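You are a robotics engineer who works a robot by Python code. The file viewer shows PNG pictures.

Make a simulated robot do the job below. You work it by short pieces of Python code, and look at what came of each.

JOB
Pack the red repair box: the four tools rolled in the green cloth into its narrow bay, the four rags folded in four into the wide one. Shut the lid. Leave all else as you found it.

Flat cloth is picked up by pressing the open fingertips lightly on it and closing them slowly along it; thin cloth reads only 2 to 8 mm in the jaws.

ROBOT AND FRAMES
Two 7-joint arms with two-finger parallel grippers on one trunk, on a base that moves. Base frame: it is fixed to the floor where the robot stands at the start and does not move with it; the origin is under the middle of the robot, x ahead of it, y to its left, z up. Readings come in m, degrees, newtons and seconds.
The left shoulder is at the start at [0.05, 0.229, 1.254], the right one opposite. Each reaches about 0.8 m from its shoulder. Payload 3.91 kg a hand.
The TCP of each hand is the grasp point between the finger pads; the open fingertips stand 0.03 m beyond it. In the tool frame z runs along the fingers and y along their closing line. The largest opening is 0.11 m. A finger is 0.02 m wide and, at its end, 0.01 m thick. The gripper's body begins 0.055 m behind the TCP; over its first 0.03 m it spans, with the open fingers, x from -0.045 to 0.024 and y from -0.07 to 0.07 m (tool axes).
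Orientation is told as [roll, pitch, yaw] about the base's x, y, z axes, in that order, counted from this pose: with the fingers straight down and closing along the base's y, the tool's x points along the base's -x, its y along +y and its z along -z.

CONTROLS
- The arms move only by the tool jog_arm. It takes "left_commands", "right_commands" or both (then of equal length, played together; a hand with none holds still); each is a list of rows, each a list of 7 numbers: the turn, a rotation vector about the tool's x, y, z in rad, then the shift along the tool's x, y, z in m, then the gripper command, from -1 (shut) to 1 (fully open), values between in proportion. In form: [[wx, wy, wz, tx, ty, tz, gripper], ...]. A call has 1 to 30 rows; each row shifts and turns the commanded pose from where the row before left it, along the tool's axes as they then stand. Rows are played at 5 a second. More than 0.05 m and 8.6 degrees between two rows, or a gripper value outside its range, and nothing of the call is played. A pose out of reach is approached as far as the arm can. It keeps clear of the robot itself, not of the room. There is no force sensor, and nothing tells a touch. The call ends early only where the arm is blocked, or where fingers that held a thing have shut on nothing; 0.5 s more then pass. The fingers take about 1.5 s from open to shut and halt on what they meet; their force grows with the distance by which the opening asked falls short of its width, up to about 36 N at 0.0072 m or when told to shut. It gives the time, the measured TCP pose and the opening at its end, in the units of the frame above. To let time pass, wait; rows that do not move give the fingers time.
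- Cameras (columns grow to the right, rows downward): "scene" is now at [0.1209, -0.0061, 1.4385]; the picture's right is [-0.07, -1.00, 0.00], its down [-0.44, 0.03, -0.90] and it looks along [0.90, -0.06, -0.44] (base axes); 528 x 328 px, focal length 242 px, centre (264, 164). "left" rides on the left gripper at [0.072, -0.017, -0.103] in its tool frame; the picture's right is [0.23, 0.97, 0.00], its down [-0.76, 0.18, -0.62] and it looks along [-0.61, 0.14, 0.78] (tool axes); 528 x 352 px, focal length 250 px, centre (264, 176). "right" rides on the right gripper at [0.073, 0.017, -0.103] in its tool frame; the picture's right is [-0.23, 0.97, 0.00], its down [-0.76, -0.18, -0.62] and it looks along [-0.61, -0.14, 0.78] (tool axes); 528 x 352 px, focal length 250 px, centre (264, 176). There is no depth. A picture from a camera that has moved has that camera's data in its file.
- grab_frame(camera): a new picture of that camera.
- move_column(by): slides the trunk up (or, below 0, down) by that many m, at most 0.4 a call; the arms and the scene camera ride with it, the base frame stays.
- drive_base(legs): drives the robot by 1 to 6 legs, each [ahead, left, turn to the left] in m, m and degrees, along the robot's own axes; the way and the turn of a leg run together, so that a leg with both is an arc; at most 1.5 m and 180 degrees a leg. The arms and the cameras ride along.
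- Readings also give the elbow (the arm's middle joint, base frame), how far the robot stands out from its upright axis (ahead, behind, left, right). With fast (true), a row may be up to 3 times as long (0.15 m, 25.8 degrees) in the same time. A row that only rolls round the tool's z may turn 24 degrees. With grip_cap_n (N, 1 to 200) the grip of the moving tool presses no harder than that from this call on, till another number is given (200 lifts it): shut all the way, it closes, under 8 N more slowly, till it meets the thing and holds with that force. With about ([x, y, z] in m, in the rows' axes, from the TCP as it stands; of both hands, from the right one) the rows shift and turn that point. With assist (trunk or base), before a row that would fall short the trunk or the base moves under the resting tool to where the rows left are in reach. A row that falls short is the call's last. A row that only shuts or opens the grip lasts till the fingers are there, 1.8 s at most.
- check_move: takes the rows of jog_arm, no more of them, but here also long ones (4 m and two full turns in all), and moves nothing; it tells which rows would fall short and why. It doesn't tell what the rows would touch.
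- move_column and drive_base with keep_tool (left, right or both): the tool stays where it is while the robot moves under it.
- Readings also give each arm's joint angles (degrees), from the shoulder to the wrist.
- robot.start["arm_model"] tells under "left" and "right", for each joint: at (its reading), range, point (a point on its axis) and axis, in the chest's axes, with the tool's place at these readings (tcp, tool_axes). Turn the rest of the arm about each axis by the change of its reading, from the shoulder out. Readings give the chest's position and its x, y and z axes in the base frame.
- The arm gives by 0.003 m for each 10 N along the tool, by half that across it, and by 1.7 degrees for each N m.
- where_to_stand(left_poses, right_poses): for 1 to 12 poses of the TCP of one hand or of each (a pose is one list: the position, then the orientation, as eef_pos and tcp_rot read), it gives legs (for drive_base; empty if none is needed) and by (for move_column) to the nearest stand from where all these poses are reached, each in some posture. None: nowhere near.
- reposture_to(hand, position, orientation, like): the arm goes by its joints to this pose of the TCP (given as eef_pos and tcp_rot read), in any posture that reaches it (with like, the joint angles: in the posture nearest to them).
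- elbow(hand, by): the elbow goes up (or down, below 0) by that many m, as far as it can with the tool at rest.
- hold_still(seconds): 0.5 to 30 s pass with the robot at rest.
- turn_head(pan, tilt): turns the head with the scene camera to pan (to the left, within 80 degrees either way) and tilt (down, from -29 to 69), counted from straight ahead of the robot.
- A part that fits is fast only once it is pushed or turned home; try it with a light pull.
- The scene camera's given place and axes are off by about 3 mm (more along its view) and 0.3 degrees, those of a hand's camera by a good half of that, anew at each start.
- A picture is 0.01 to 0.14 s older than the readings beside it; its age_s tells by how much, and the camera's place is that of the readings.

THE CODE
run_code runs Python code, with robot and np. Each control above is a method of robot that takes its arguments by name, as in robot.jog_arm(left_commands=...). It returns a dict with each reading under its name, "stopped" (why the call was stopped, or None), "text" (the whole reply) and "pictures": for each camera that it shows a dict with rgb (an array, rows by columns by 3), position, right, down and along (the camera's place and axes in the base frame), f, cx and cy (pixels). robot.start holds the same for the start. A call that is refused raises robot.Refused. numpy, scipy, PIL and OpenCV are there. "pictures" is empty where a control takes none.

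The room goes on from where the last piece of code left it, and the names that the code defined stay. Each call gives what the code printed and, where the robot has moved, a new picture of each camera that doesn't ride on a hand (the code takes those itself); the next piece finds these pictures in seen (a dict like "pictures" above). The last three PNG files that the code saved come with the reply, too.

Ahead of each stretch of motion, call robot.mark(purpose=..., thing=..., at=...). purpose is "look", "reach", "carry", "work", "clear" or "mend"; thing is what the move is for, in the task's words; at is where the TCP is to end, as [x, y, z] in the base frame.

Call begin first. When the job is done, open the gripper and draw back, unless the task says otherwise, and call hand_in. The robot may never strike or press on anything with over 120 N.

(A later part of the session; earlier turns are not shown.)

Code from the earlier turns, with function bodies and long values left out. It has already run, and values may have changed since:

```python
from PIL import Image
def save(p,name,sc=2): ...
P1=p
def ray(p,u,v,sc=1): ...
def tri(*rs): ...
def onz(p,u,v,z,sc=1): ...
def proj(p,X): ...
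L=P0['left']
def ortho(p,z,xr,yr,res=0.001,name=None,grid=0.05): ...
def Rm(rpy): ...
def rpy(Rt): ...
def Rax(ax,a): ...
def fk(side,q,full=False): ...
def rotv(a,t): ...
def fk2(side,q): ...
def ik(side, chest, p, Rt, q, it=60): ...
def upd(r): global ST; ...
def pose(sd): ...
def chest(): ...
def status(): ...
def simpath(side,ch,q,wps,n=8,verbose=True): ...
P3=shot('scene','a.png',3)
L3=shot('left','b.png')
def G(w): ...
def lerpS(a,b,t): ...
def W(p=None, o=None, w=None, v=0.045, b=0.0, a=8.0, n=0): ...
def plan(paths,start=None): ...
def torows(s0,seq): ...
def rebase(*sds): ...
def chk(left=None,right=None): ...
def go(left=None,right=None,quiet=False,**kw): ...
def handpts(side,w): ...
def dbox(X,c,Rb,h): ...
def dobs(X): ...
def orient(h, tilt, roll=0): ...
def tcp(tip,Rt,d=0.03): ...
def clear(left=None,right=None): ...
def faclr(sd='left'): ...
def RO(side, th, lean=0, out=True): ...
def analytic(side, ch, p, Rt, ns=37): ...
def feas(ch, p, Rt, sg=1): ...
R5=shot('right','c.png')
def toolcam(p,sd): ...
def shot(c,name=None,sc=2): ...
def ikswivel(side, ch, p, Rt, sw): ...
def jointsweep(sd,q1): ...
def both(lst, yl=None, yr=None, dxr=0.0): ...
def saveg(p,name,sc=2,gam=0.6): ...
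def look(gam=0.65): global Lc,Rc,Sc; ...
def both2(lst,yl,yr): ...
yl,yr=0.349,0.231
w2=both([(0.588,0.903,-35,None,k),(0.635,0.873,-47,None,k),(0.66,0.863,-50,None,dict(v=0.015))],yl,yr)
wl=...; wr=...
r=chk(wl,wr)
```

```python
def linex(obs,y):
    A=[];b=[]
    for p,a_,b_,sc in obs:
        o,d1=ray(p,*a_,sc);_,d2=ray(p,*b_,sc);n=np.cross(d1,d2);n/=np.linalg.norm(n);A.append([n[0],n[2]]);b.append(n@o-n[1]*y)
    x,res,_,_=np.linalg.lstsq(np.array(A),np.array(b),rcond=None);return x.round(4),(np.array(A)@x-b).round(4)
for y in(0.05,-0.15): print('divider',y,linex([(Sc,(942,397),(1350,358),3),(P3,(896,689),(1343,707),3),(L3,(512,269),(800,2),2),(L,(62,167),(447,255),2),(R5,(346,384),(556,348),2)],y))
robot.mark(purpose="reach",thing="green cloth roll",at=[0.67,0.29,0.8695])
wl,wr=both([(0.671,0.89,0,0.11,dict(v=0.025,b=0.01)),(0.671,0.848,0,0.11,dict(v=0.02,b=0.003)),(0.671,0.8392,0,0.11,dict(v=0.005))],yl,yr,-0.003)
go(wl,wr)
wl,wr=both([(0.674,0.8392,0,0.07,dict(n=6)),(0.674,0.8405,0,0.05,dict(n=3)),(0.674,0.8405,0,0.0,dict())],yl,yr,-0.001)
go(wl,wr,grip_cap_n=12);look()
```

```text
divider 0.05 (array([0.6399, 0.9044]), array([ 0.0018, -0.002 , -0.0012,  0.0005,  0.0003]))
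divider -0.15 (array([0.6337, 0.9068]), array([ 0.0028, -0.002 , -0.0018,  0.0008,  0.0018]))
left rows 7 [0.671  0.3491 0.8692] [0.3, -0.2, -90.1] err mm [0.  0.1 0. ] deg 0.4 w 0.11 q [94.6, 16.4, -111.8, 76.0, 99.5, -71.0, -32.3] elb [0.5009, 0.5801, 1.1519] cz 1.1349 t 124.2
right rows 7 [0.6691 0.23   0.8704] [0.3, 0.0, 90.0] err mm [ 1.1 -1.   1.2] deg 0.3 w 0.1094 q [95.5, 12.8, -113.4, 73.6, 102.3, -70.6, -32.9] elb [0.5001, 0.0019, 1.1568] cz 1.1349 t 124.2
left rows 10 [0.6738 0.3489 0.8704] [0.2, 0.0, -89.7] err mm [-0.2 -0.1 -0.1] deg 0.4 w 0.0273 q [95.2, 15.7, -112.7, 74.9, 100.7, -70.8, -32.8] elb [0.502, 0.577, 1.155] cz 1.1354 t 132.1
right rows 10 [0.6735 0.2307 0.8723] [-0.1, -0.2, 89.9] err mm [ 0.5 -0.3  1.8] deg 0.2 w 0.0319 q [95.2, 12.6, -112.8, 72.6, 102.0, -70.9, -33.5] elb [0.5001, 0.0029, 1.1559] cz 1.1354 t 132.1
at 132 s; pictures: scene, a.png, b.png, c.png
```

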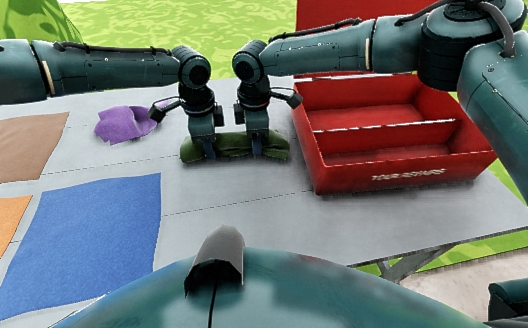

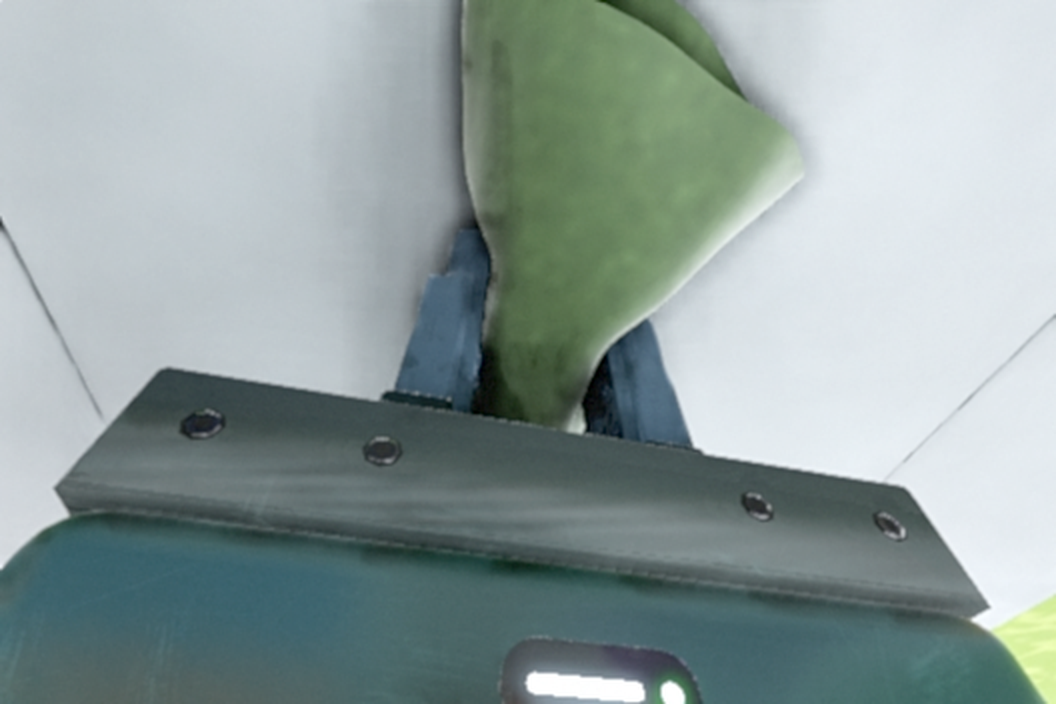

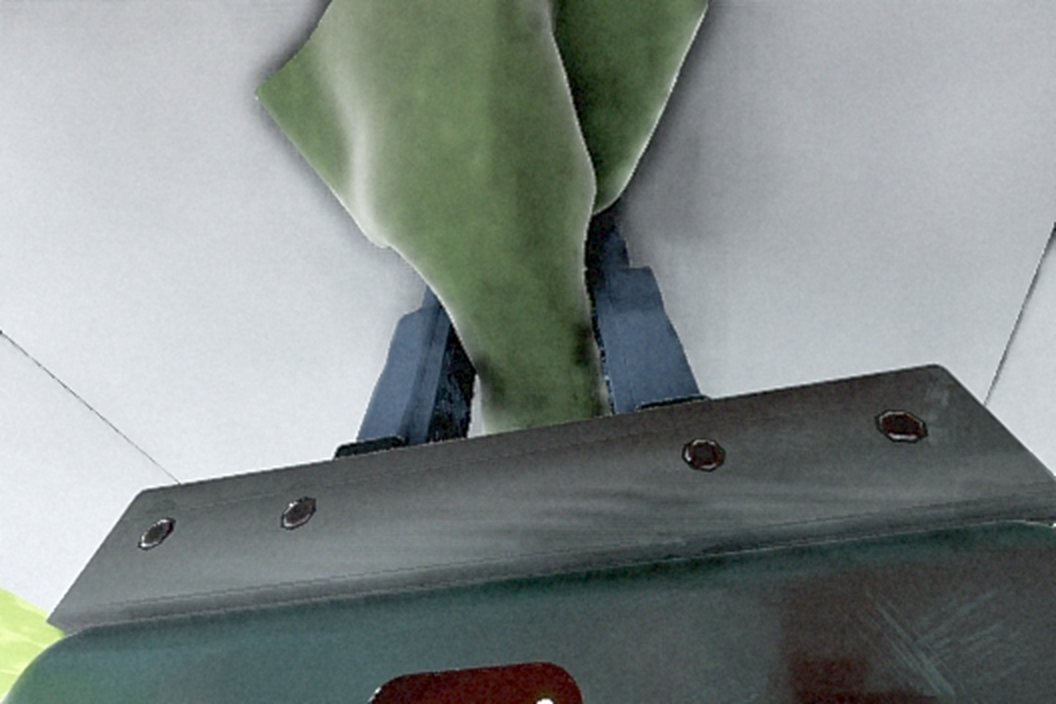

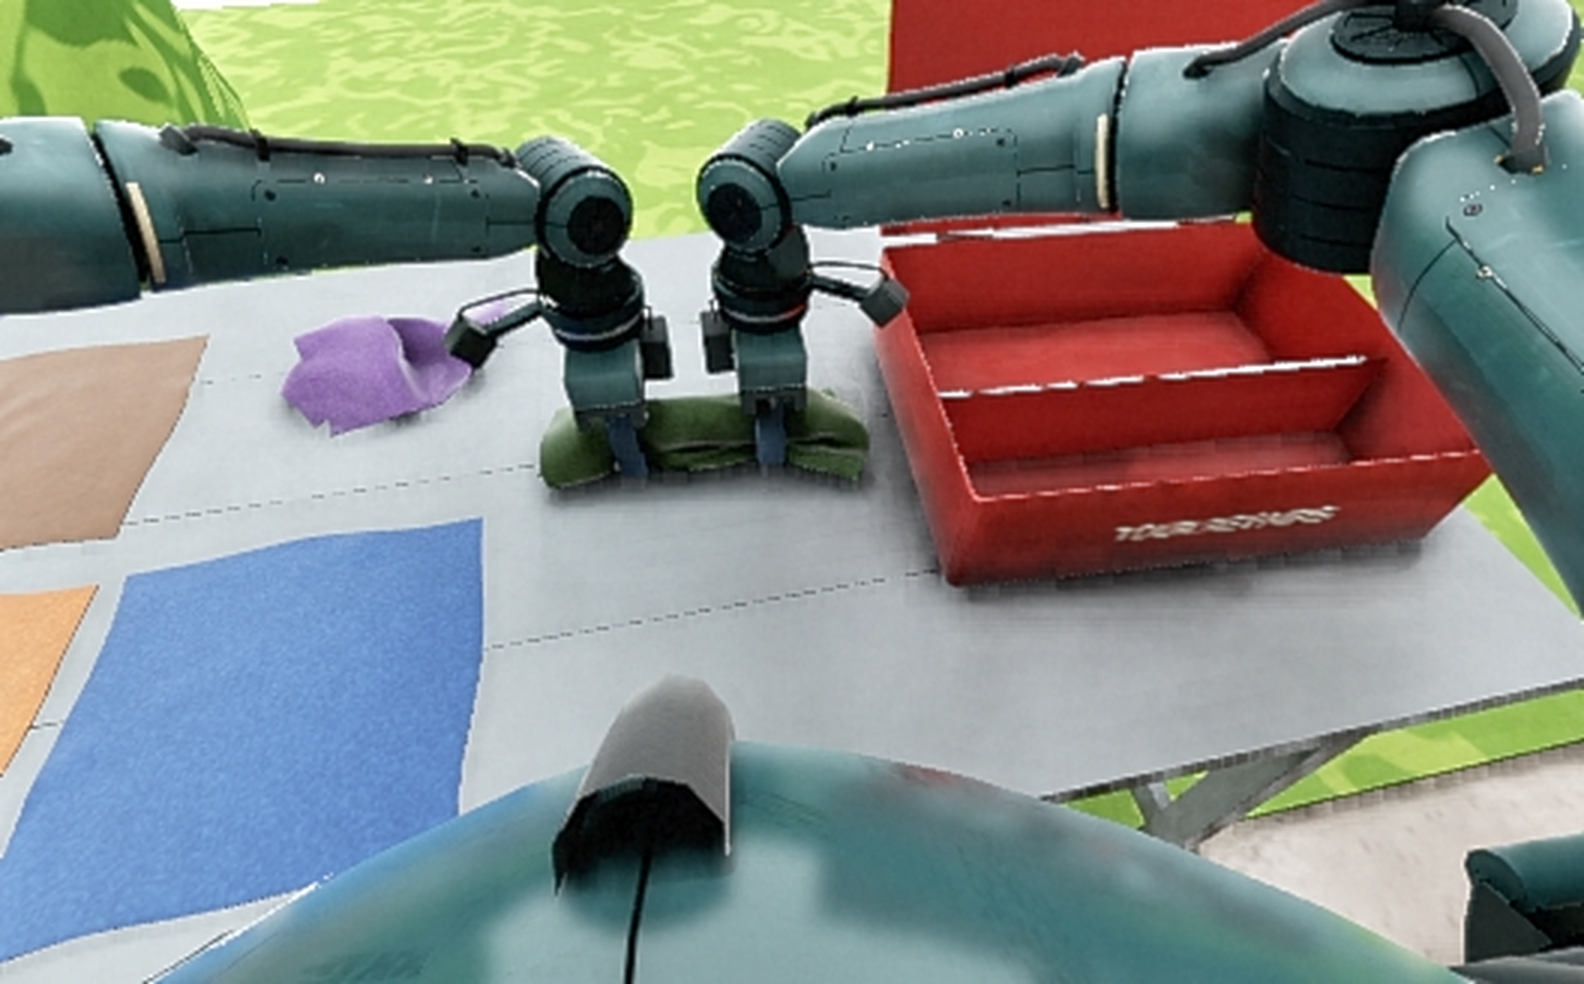

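```python
robot.mark(purpose="carry",thing="green cloth roll with the tools",at=[0.576,-0.055,0.878])
k=dict(v=0.025,b=0.03)
go(*both([(0.665,0.93,0,None,k),(0.58,0.99,0,None,dict(v=0.03))],yl,yr,-0.001))
S1=shot('scene','a.png',3)
r=robot.drive_base(legs=[[0,-0.10,0]]);upd(r);rebase();status()
```

```text
left rows 7 [0.58   0.3488 1.0203] [0.3, -0.1, -89.5] err mm [ 0.  -0.2  0.3] deg 0.6 w 0.0267 q [113.5, 25.3, -104.9, 100.4, 109.9, -82.0, -18.1] elb [0.4659, 0.6259, 1.244] cz 1.1336 t 134.0
right rows 7 [0.5791 0.2299 1.0209] [-0.1, -0.1, 90.3] err mm [ 0.1 -1.1  0.9] deg 0.3 w 0.0257 q [113.8, 22.2, -105.2, 98.3, 111.0, -81.5, -19.1] elb [0.465, -0.0461, 1.2481] cz 1.1336 t 134.0
left [0.5795, 0.2493, 1.0197] [0.2, -0.1, -89.6] w 0.026 q [113.4, 25.2, -105.0, 100.2, 110.0, -82.0, -18.3] elb [0.4651, 0.5258, 1.244]
right [0.5793, 0.1303, 1.0204] [0.1, -0.2, 90.4] w 0.0257 q [113.6, 22.2, -105.1, 97.9, 111.1, -81.6, -19.5] elb [0.4648, -0.1451, 1.247]
base [0.1414, 0.1845, -0.5] chest [0.1456, 0.1851, 1.134] t 138.1 stopped None
at 138 s; pictures: scene, a.png
```

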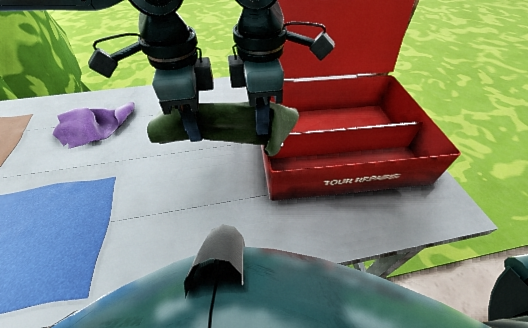

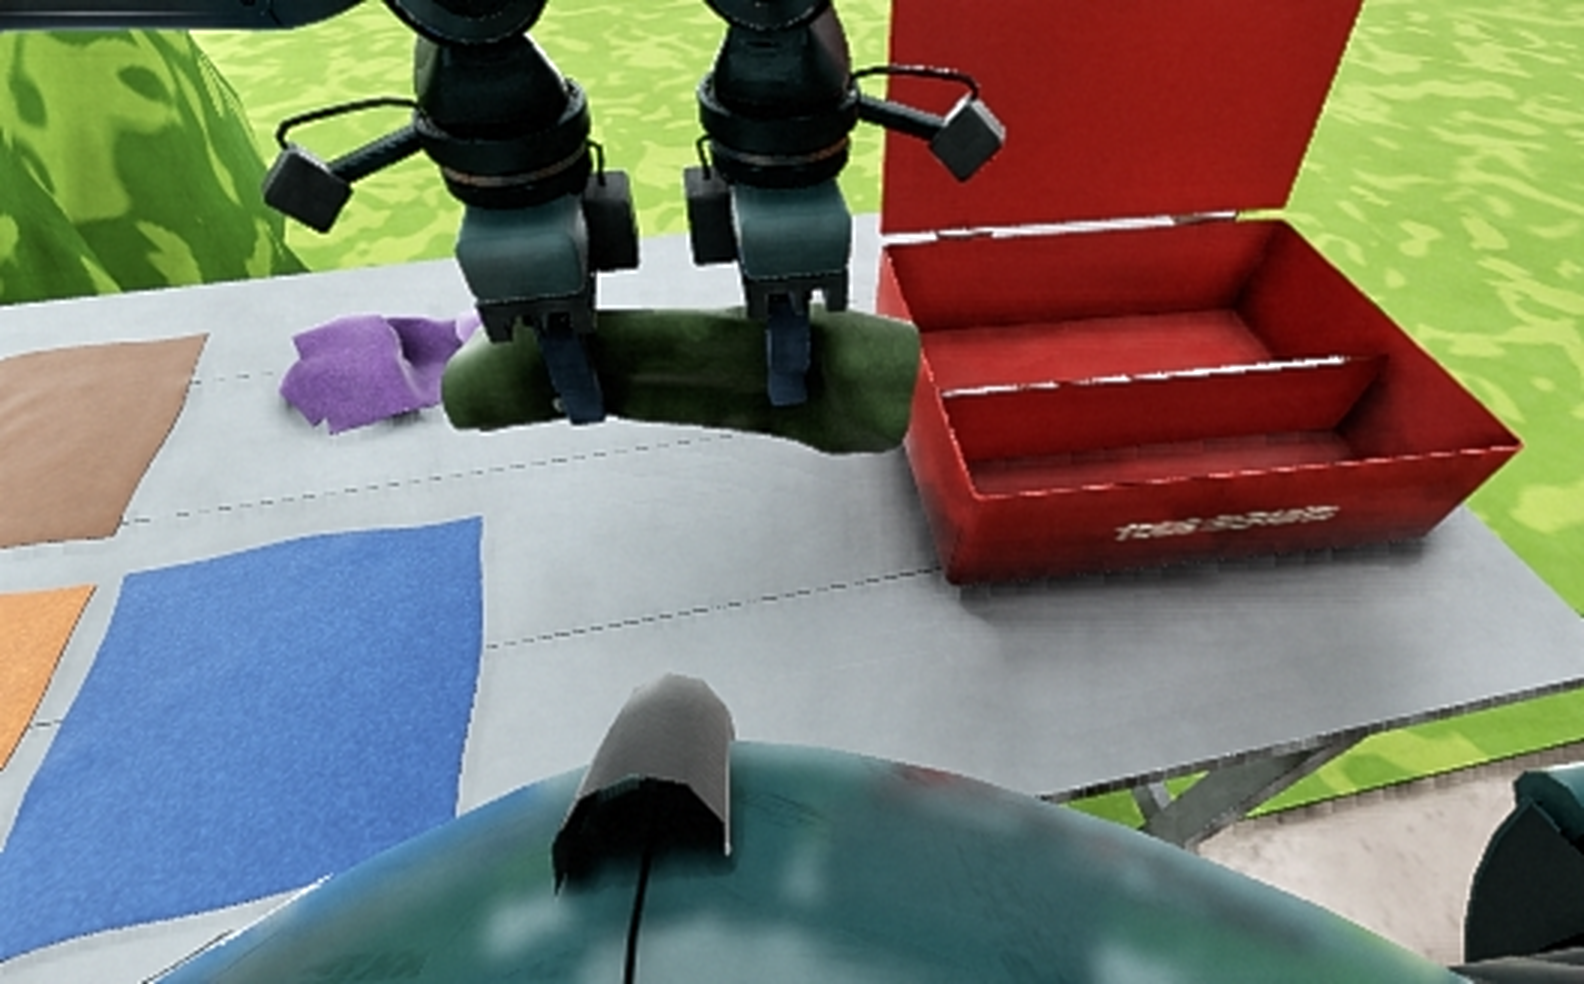

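```python
look()
Image.fromarray((255*(Sc['rgb']/255.)**0.55).astype('u1')).crop((130,80,330,190)).resize((1600,880),Image.BICUBIC).save('c.png')
```

```text
at 138 s; pictures: a.png, b.png, c.png
```

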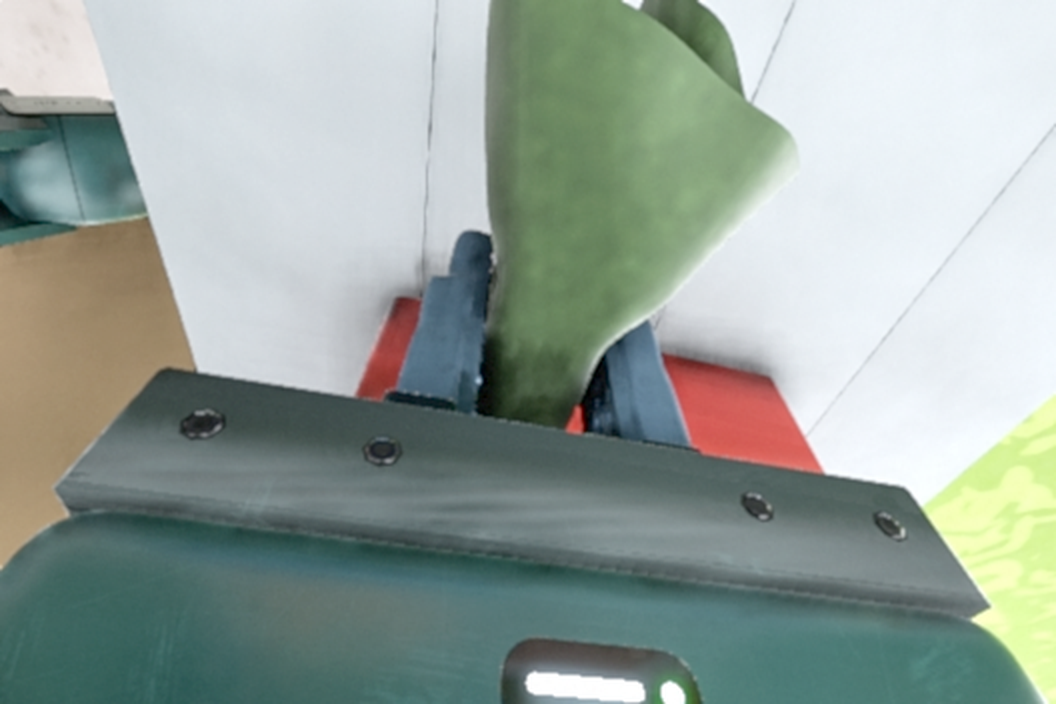

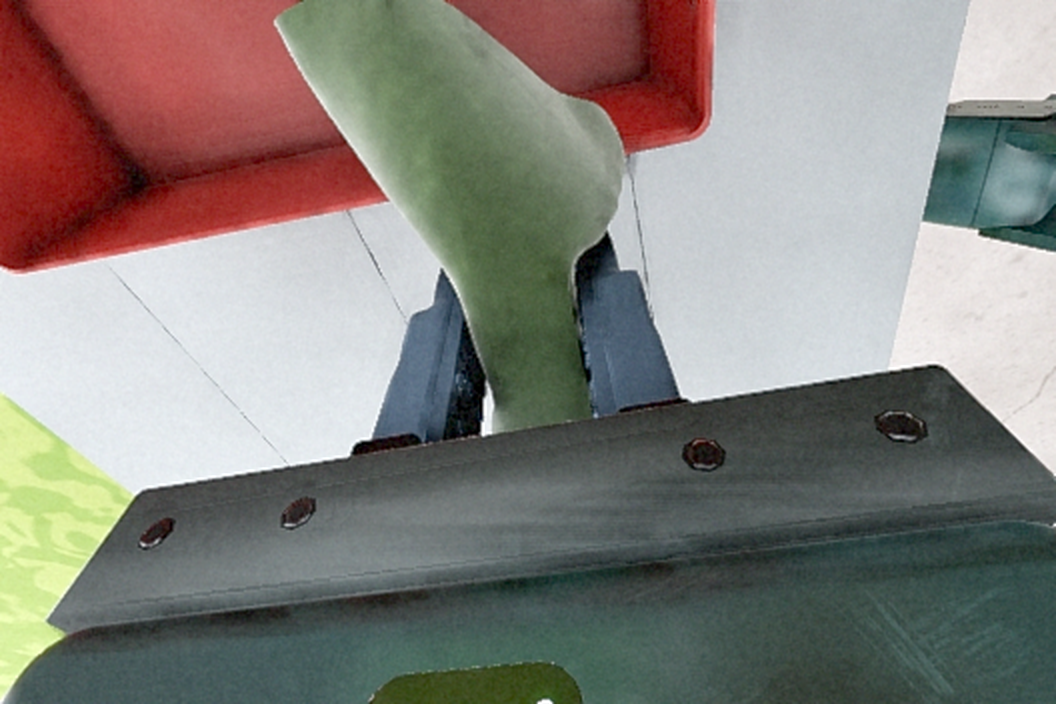

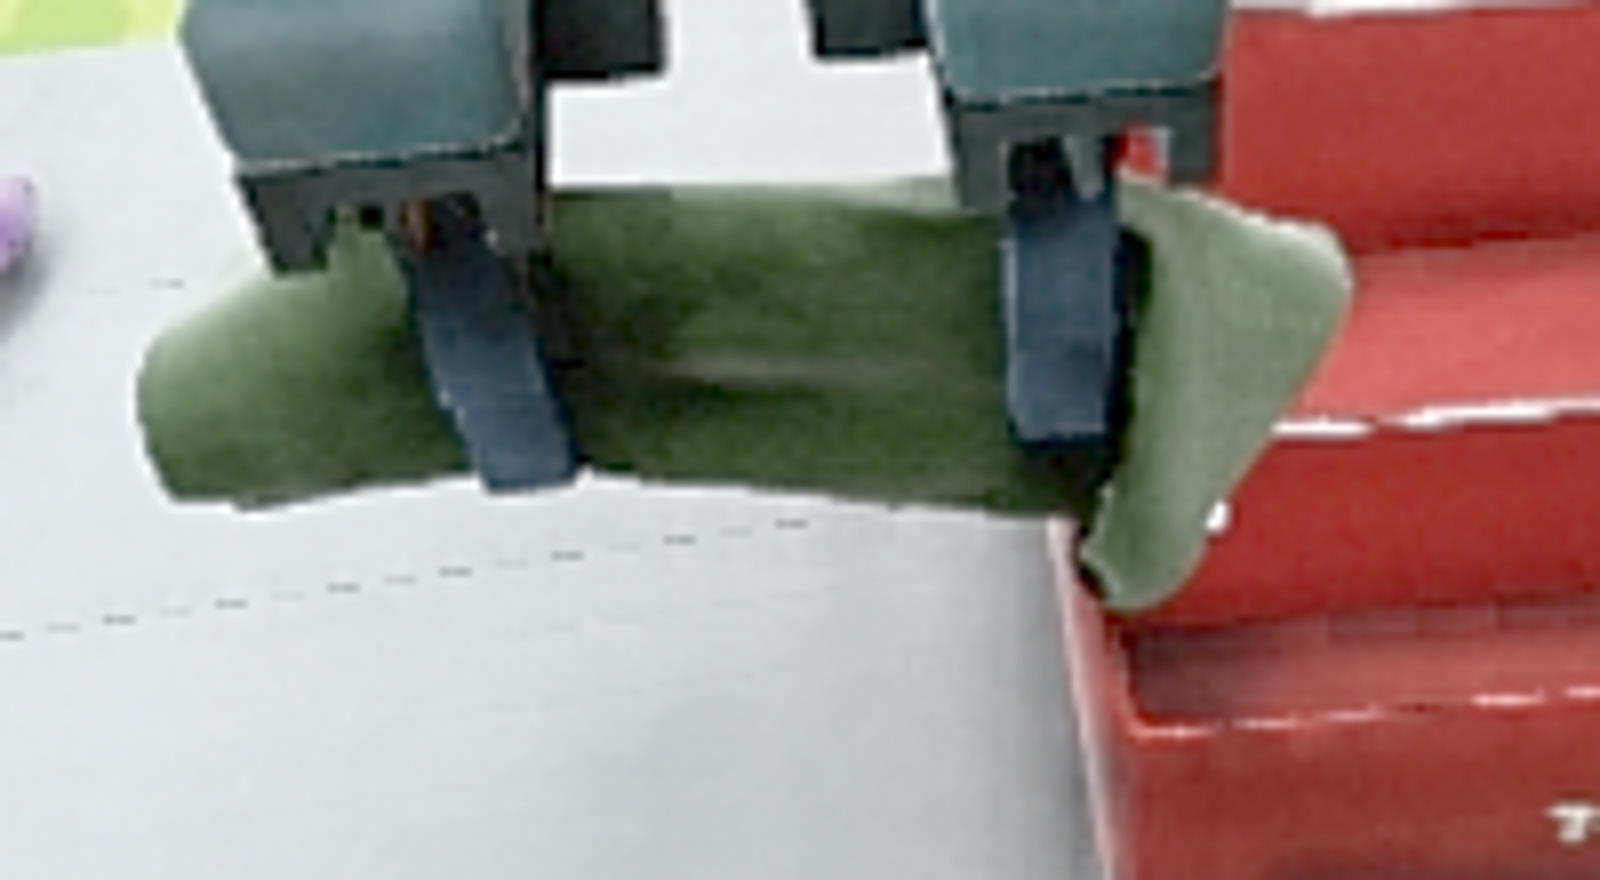

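```python
for uv in((271,155),(282,144.5)):
    o,d=ray(Sc,*uv);print([(o+d*(x-o[0])/d[0]).round(3) for x in(0.56,0.58,0.60)])
robot.mark(purpose="mend",thing="green cloth roll: lift its sagging end off the rim",at=[0.58,0.19,1.06])
yl,yr=0.249,0.131
go(*both([(0.58,1.03,0,None,dict(v=0.015))],yl,yr))
look()
def zoom(p,box,name,sc=8,gam=0.55):
    im=Image.fromarray((255*(p['rgb']/255.)**gam).astype('u1')).crop(box);im.resize((im.width*sc,im.height*sc),Image.BICUBIC).save(name)
zoom(Sc,(130,60,330,180),'c.png')
```

```text
[array([0.56 , 0.113, 0.933]), array([0.58 , 0.109, 0.91 ]), array([0.6  , 0.105, 0.888])]
[array([0.56 , 0.093, 0.959]), array([0.58 , 0.088, 0.938]), array([0.6  , 0.082, 0.917])]
left rows 3 [0.5801 0.2495 1.0597] [0.2, -0.1, -90.0] err mm [ 0.1  0.5 -0.3] deg 0.2 w 0.026 q [116.1, 25.1, -101.7, 97.6, 113.2, -86.9, -20.0] elb [0.4601, 0.525, 1.257] cz 1.1339 t 139.1
right rows 3 [0.5796 0.1305 1.06  ] [0.2, 0.3, 89.9] err mm [-0.4 -0.5  0. ] deg 0.4 w 0.0257 q [116.4, 21.8, -102.1, 95.3, 114.2, -86.6, -20.3] elb [0.459, -0.1429, 1.2611] cz 1.1339 t 139.1
at 139 s; pictures: scene, a.png, b.png, c.png
```

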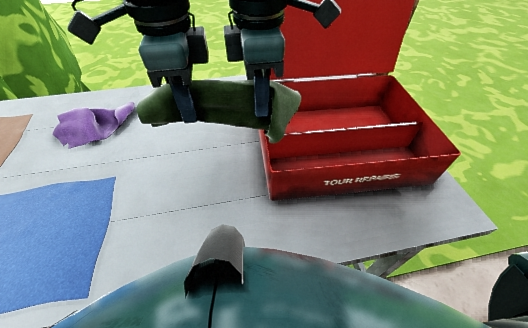

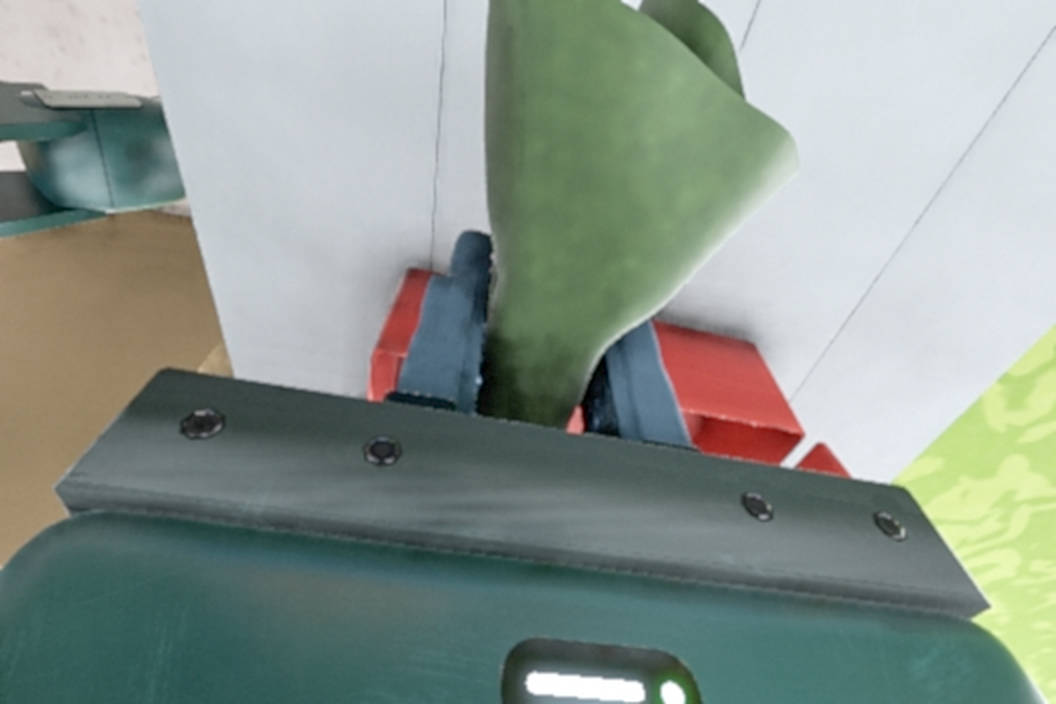

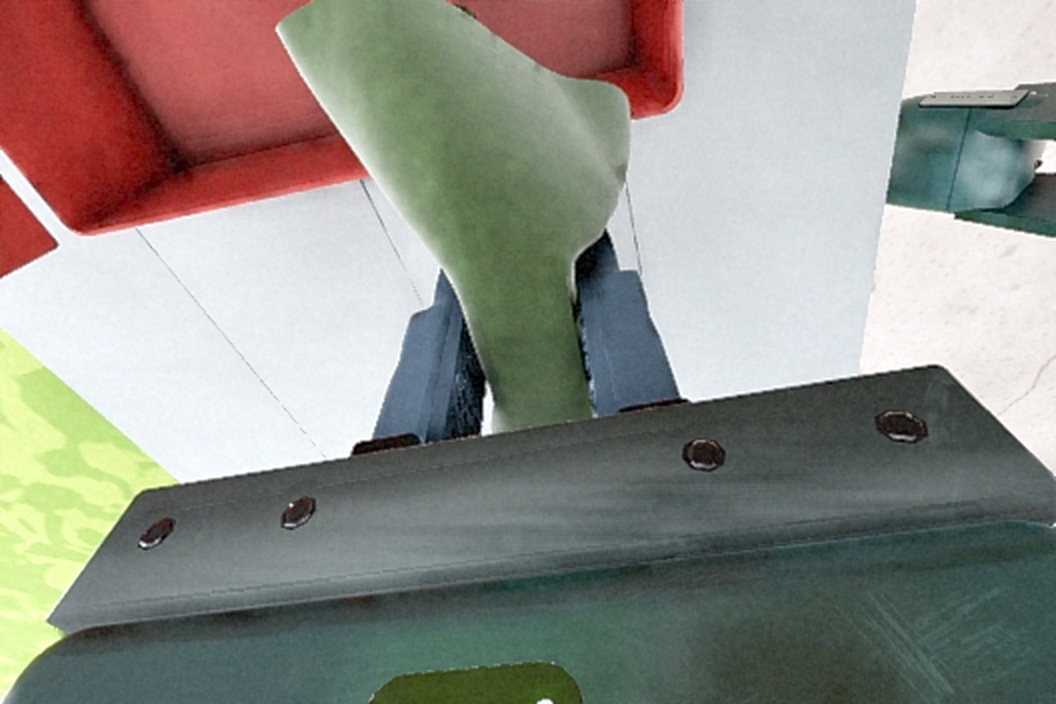

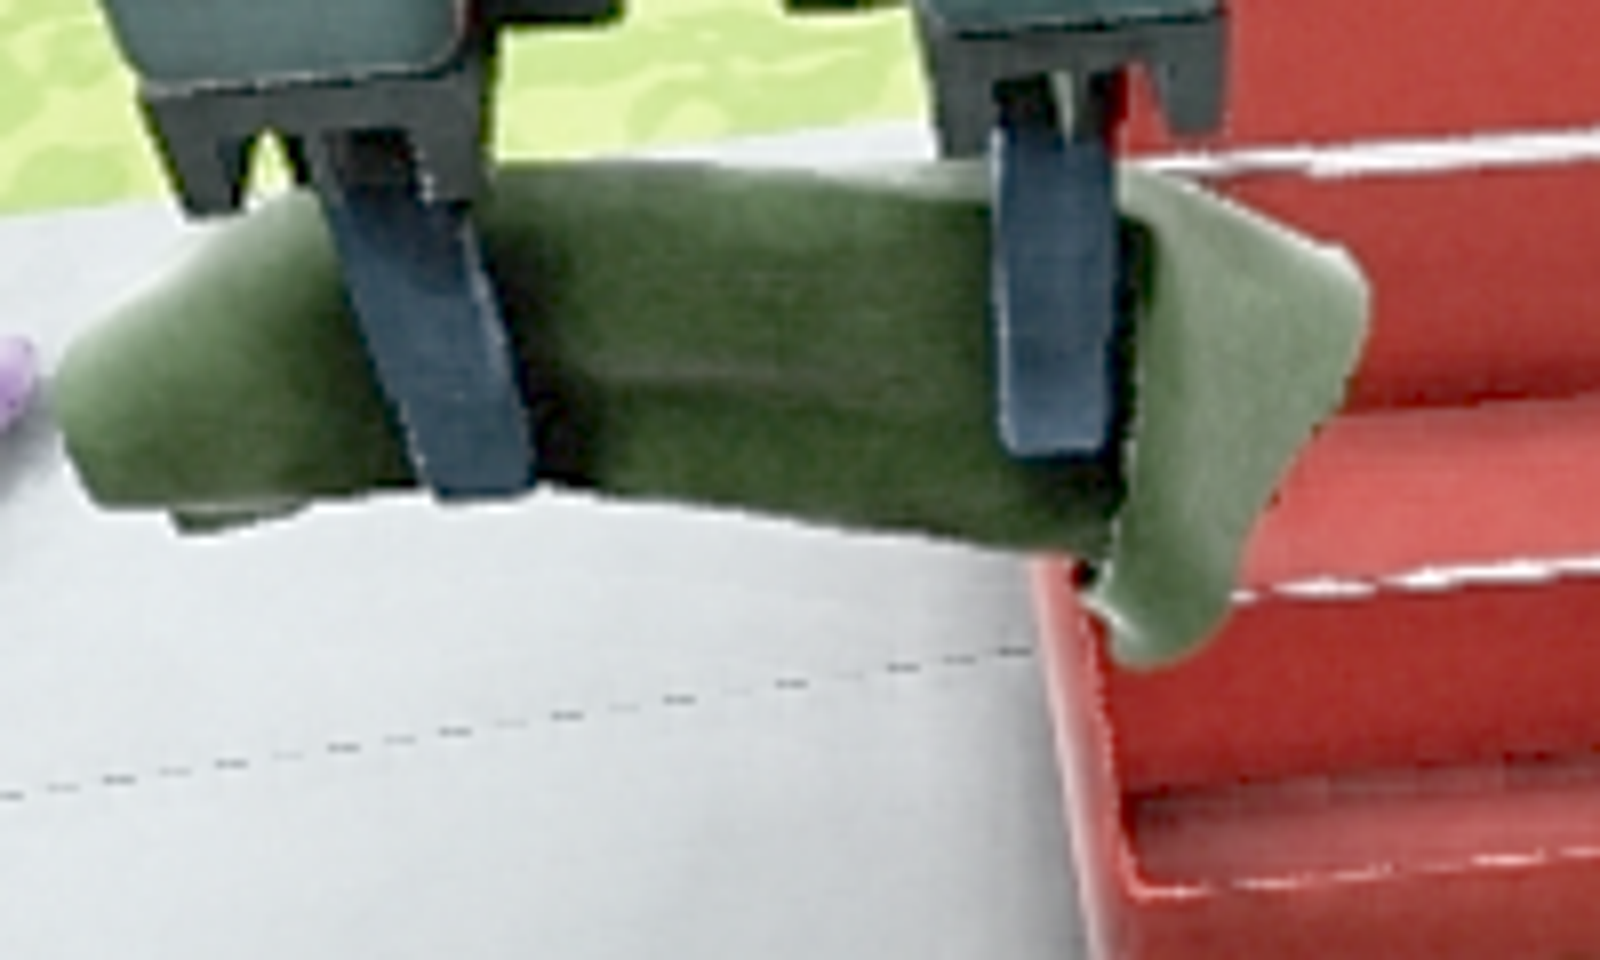

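```python
robot.mark(purpose="carry",thing="green cloth roll with the tools",at=[0.578,-0.05,0.88])
yl,yr=-0.028,-0.146
wl,wr=both([(0.556,1.025,0,None,dict(v=0.03,b=0.03)),(0.552,0.90,0,None,dict(v=0.02))],yl,yr,-0.004)
w2=both([(0.578,0.852,0,None,dict(v=0.012))],0.006,-0.112,-0.003)
r=chk(wl+w2[0],wr+w2[1])
if 'every row' in r['text']:
    go(wl,wr);look()
```

```text
rows 22 | left hand would fall short: row 10, 11 (row 10: joint 2 at its end (1 is at the shoulder); short by 0.012 m and 0.0 degrees; the last pose is in reach with the trunk moved by 0.1 m; with assist the robot looks for a place from which the rows are in reach)
at 139 s; pictures: scene
```

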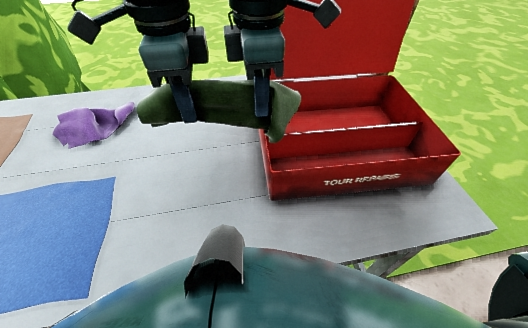

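```python
r=robot.drive_base(legs=[[0,-0.085,0]]);upd(r);rebase()
r=chk(wl+w2[0],wr+w2[1])
if 'every row' in r['text']:
    go(wl,wr);look()
```

```text
rows 19 | every row is in reach
left rows 13 [ 0.5517 -0.0281  0.9298] [0.2, 0.0, -90.0] err mm [-0.3 -0.1 -0.2] deg 0.2 w 0.0264 q [103.1, -9.6, -108.0, 76.6, 107.7, -74.0, -7.9] elb [0.492, 0.2569, 1.197] cz 1.1341 t 144.3
right rows 13 [ 0.5477 -0.1459  0.93  ] [0.0, 0.1, 89.8] err mm [-0.3  0.1  0. ] deg 0.2 w 0.0257 q [107.7, 56.9, -114.1, 116.4, 94.6, -77.8, -33.2] elb [0.3689, -0.3789, 1.1819] cz 1.1341 t 144.3
at 144 s; pictures: scene, a.png, b.png, c.png
```

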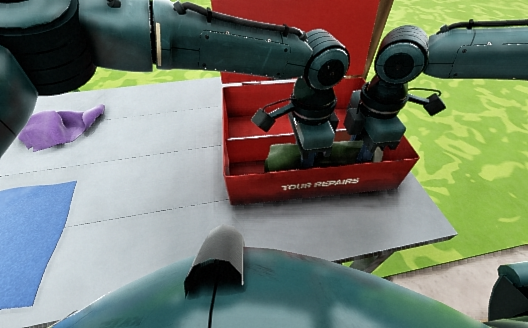

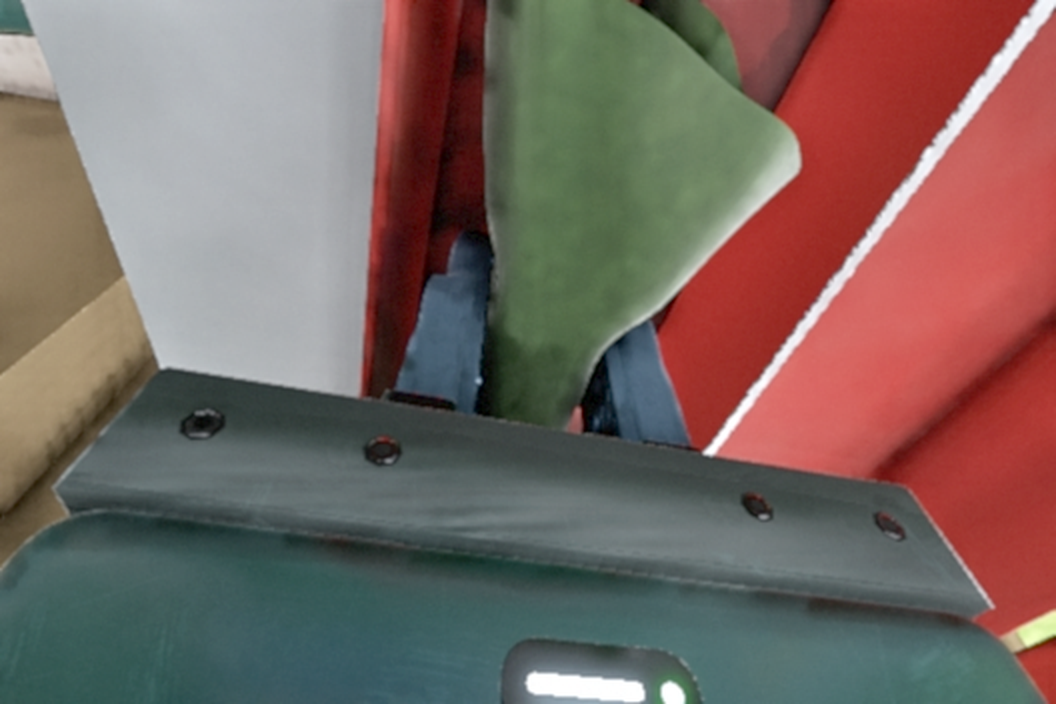

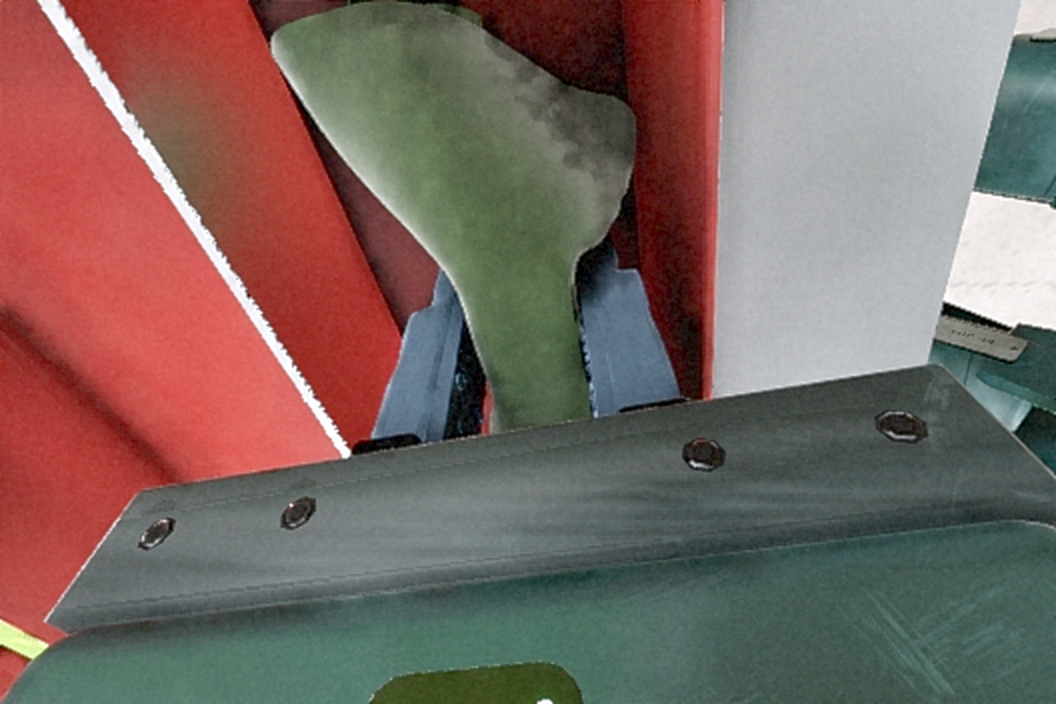

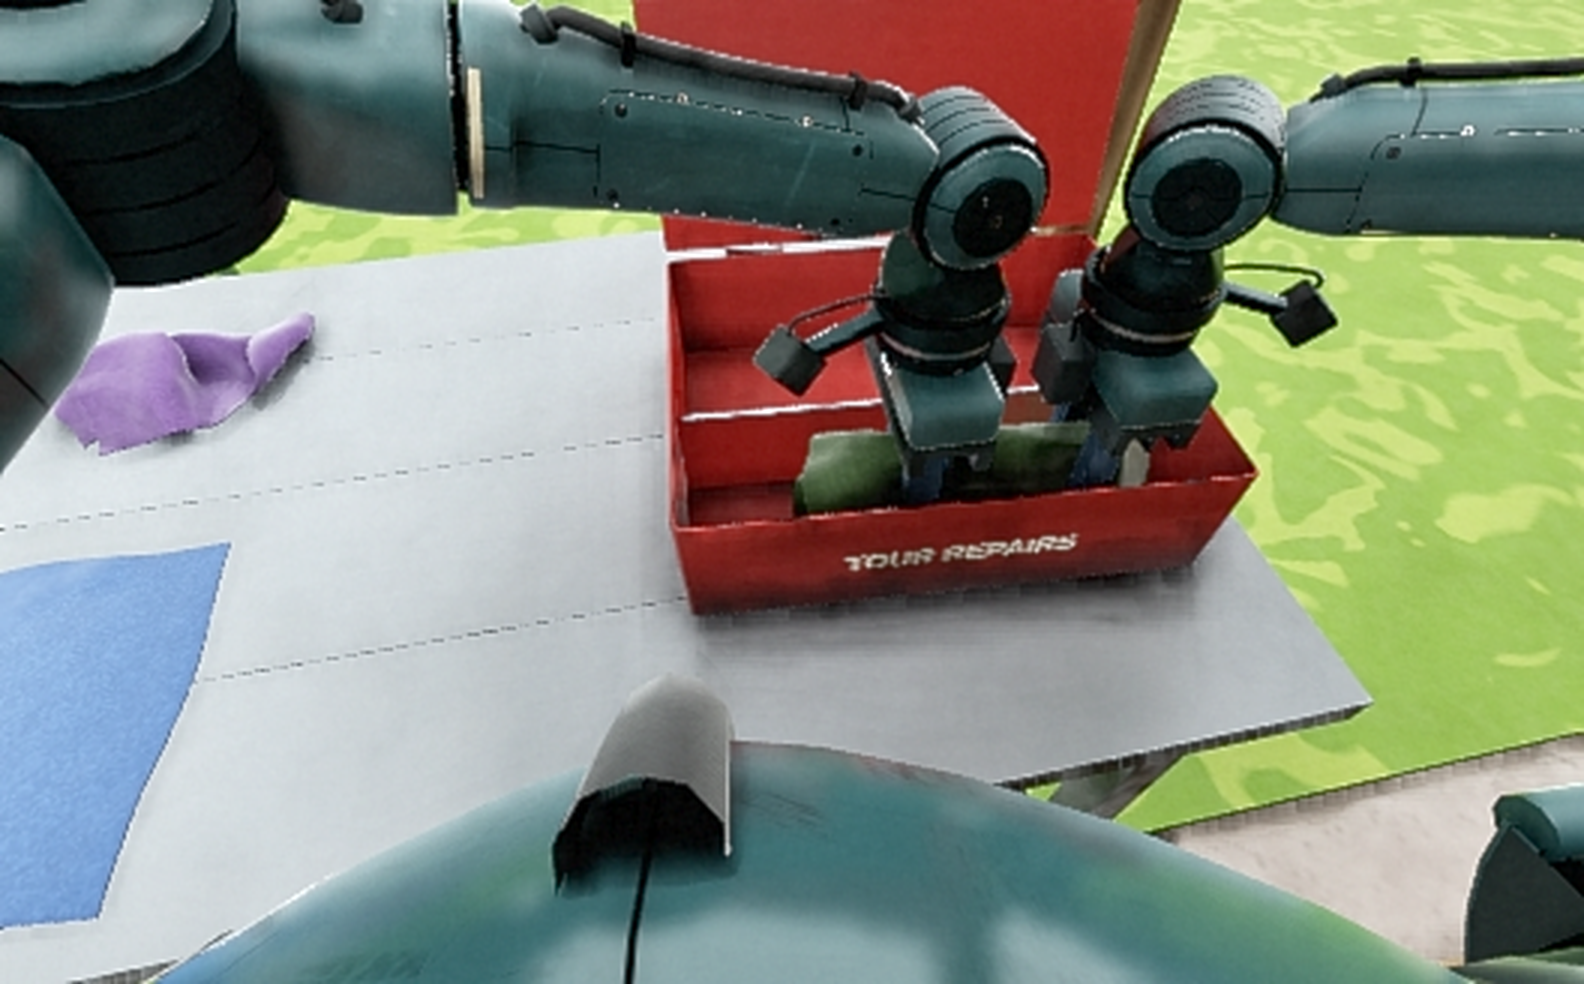

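```python
w2=both([(0.578,0.854,0,None,dict(v=0.012))],0.012,-0.106,-0.003)
go(*w2);look()
```

```text
left rows 6 [0.5774 0.0123 0.8848] [0.2, 0.0, -90.0] err mm [-0.6  0.3  0.8] deg 0.2 w 0.026 q [98.3, -4.1, -111.8, 77.9, 103.4, -70.3, -11.5] elb [0.5022, 0.2858, 1.171] cz 1.1342 t 146.1
right rows 6 [ 0.575  -0.1062  0.8895] [0.1, 0.2, 89.9] err mm [ 0.  -0.2  5.5] deg 0.2 w 0.0257 q [100.7, 46.7, -113.8, 108.8, 92.0, -72.8, -30.1] elb [0.4151, -0.343, 1.1681] cz 1.1342 t 146.1
at 146 s; pictures: scene, a.png, b.png, c.png
```

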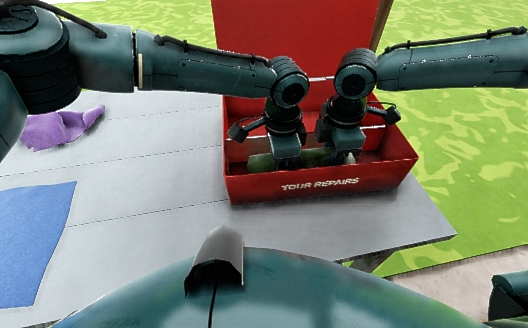

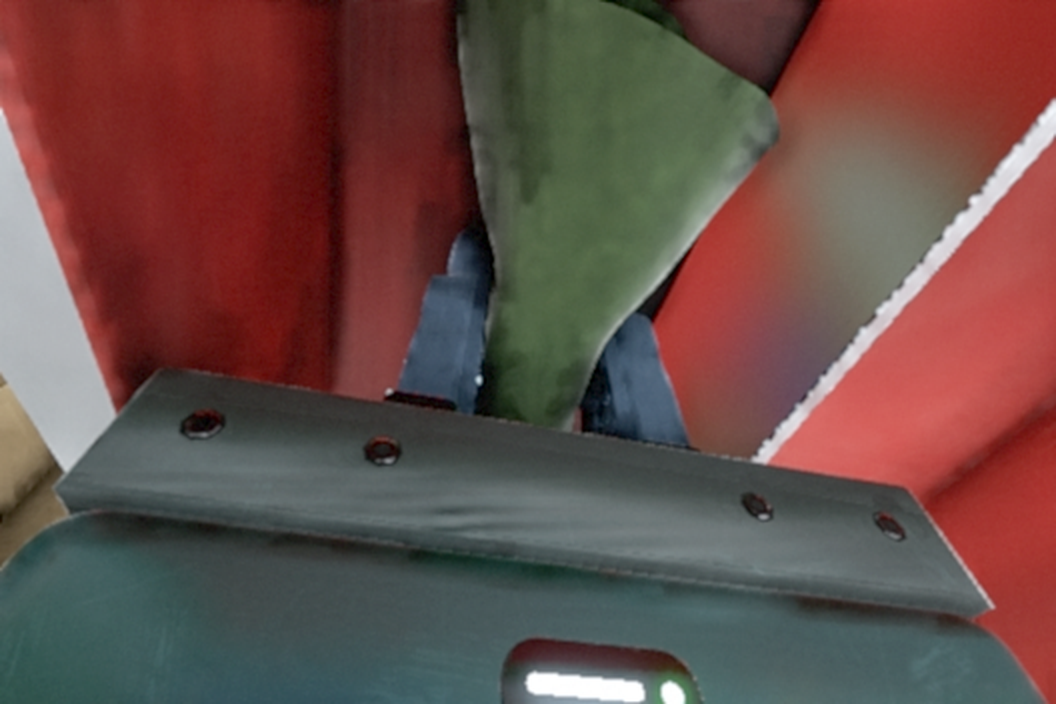

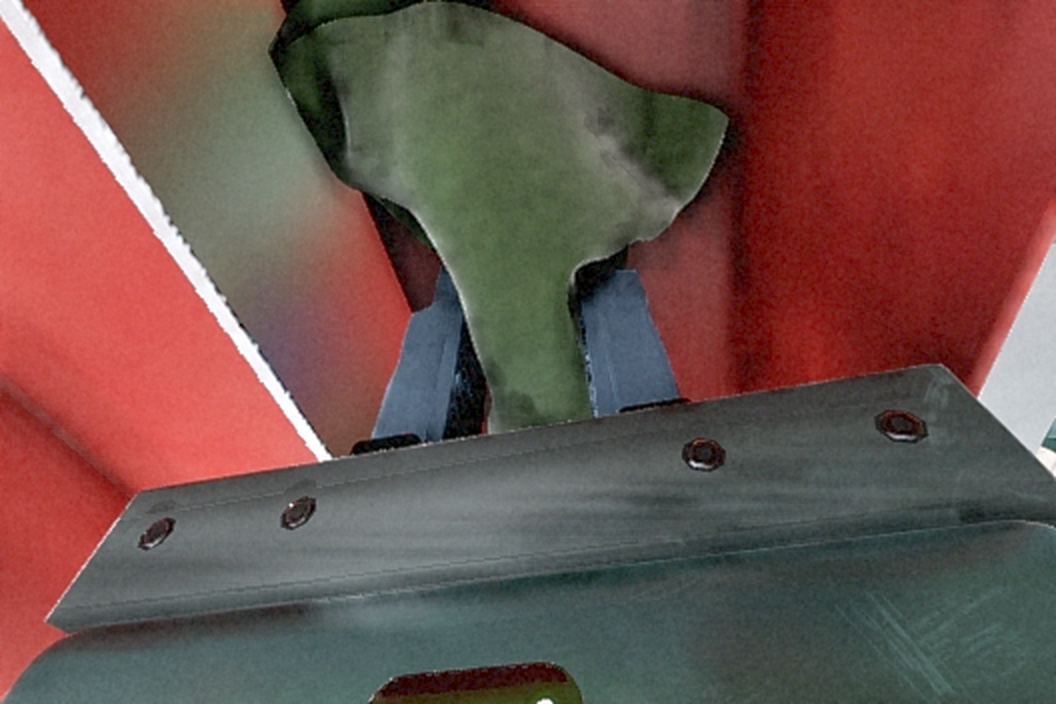

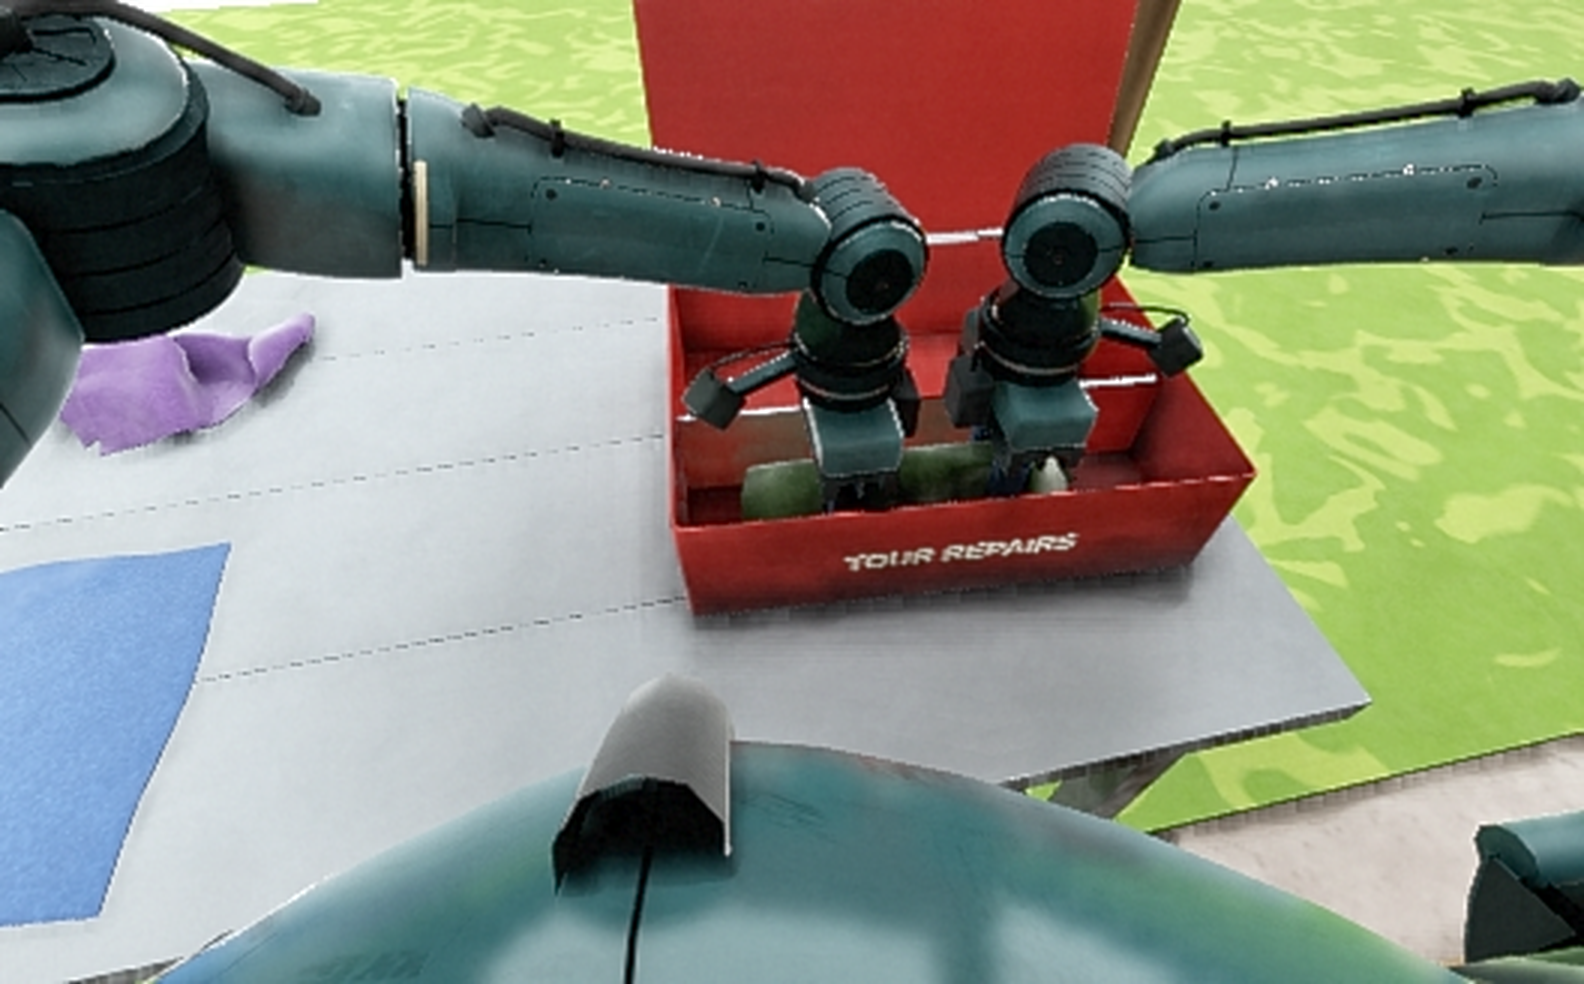

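```python
robot.mark(purpose="clear",thing="green cloth roll",at=[0.578,-0.05,1.0])
a,b=RO('left',0),RO('right',0)
wl=[W([0.577,0.012,0.886],a,0.066,n=4),W([0.577,0.012,0.95],v=0.025,b=0.02),W([0.58,0.06,1.0])]
wr=[W([0.574,-0.106,0.892],b,0.066),W([0.574,-0.106,0.955]),W([0.578,-0.13,1.0])]
go(wl,wr,grip_cap_n=200);look()
```

```text
left rows 9 [0.5801 0.0601 0.9996] [0.1, -0.1, -89.9] err mm [ 0.1  0.1 -0.4] deg 0.2 w 0.0657 q [110.8, 6.4, -105.4, 86.5, 111.7, -79.0, -14.2] elb [0.489, 0.3431, 1.2389] cz 1.1339 t 148.8
right rows 9 [ 0.5778 -0.1297  1.    ] [0.2, 0.2, 89.9] err mm [-0.2  0.3  0. ] deg 0.3 w 0.0663 q [112.8, 51.1, -108.3, 108.3, 103.4, -85.7, -36.0] elb [0.3861, -0.3589, 1.2091] cz 1.1339 t 148.8
at 149 s; pictures: scene, a.png, b.png, c.png
```

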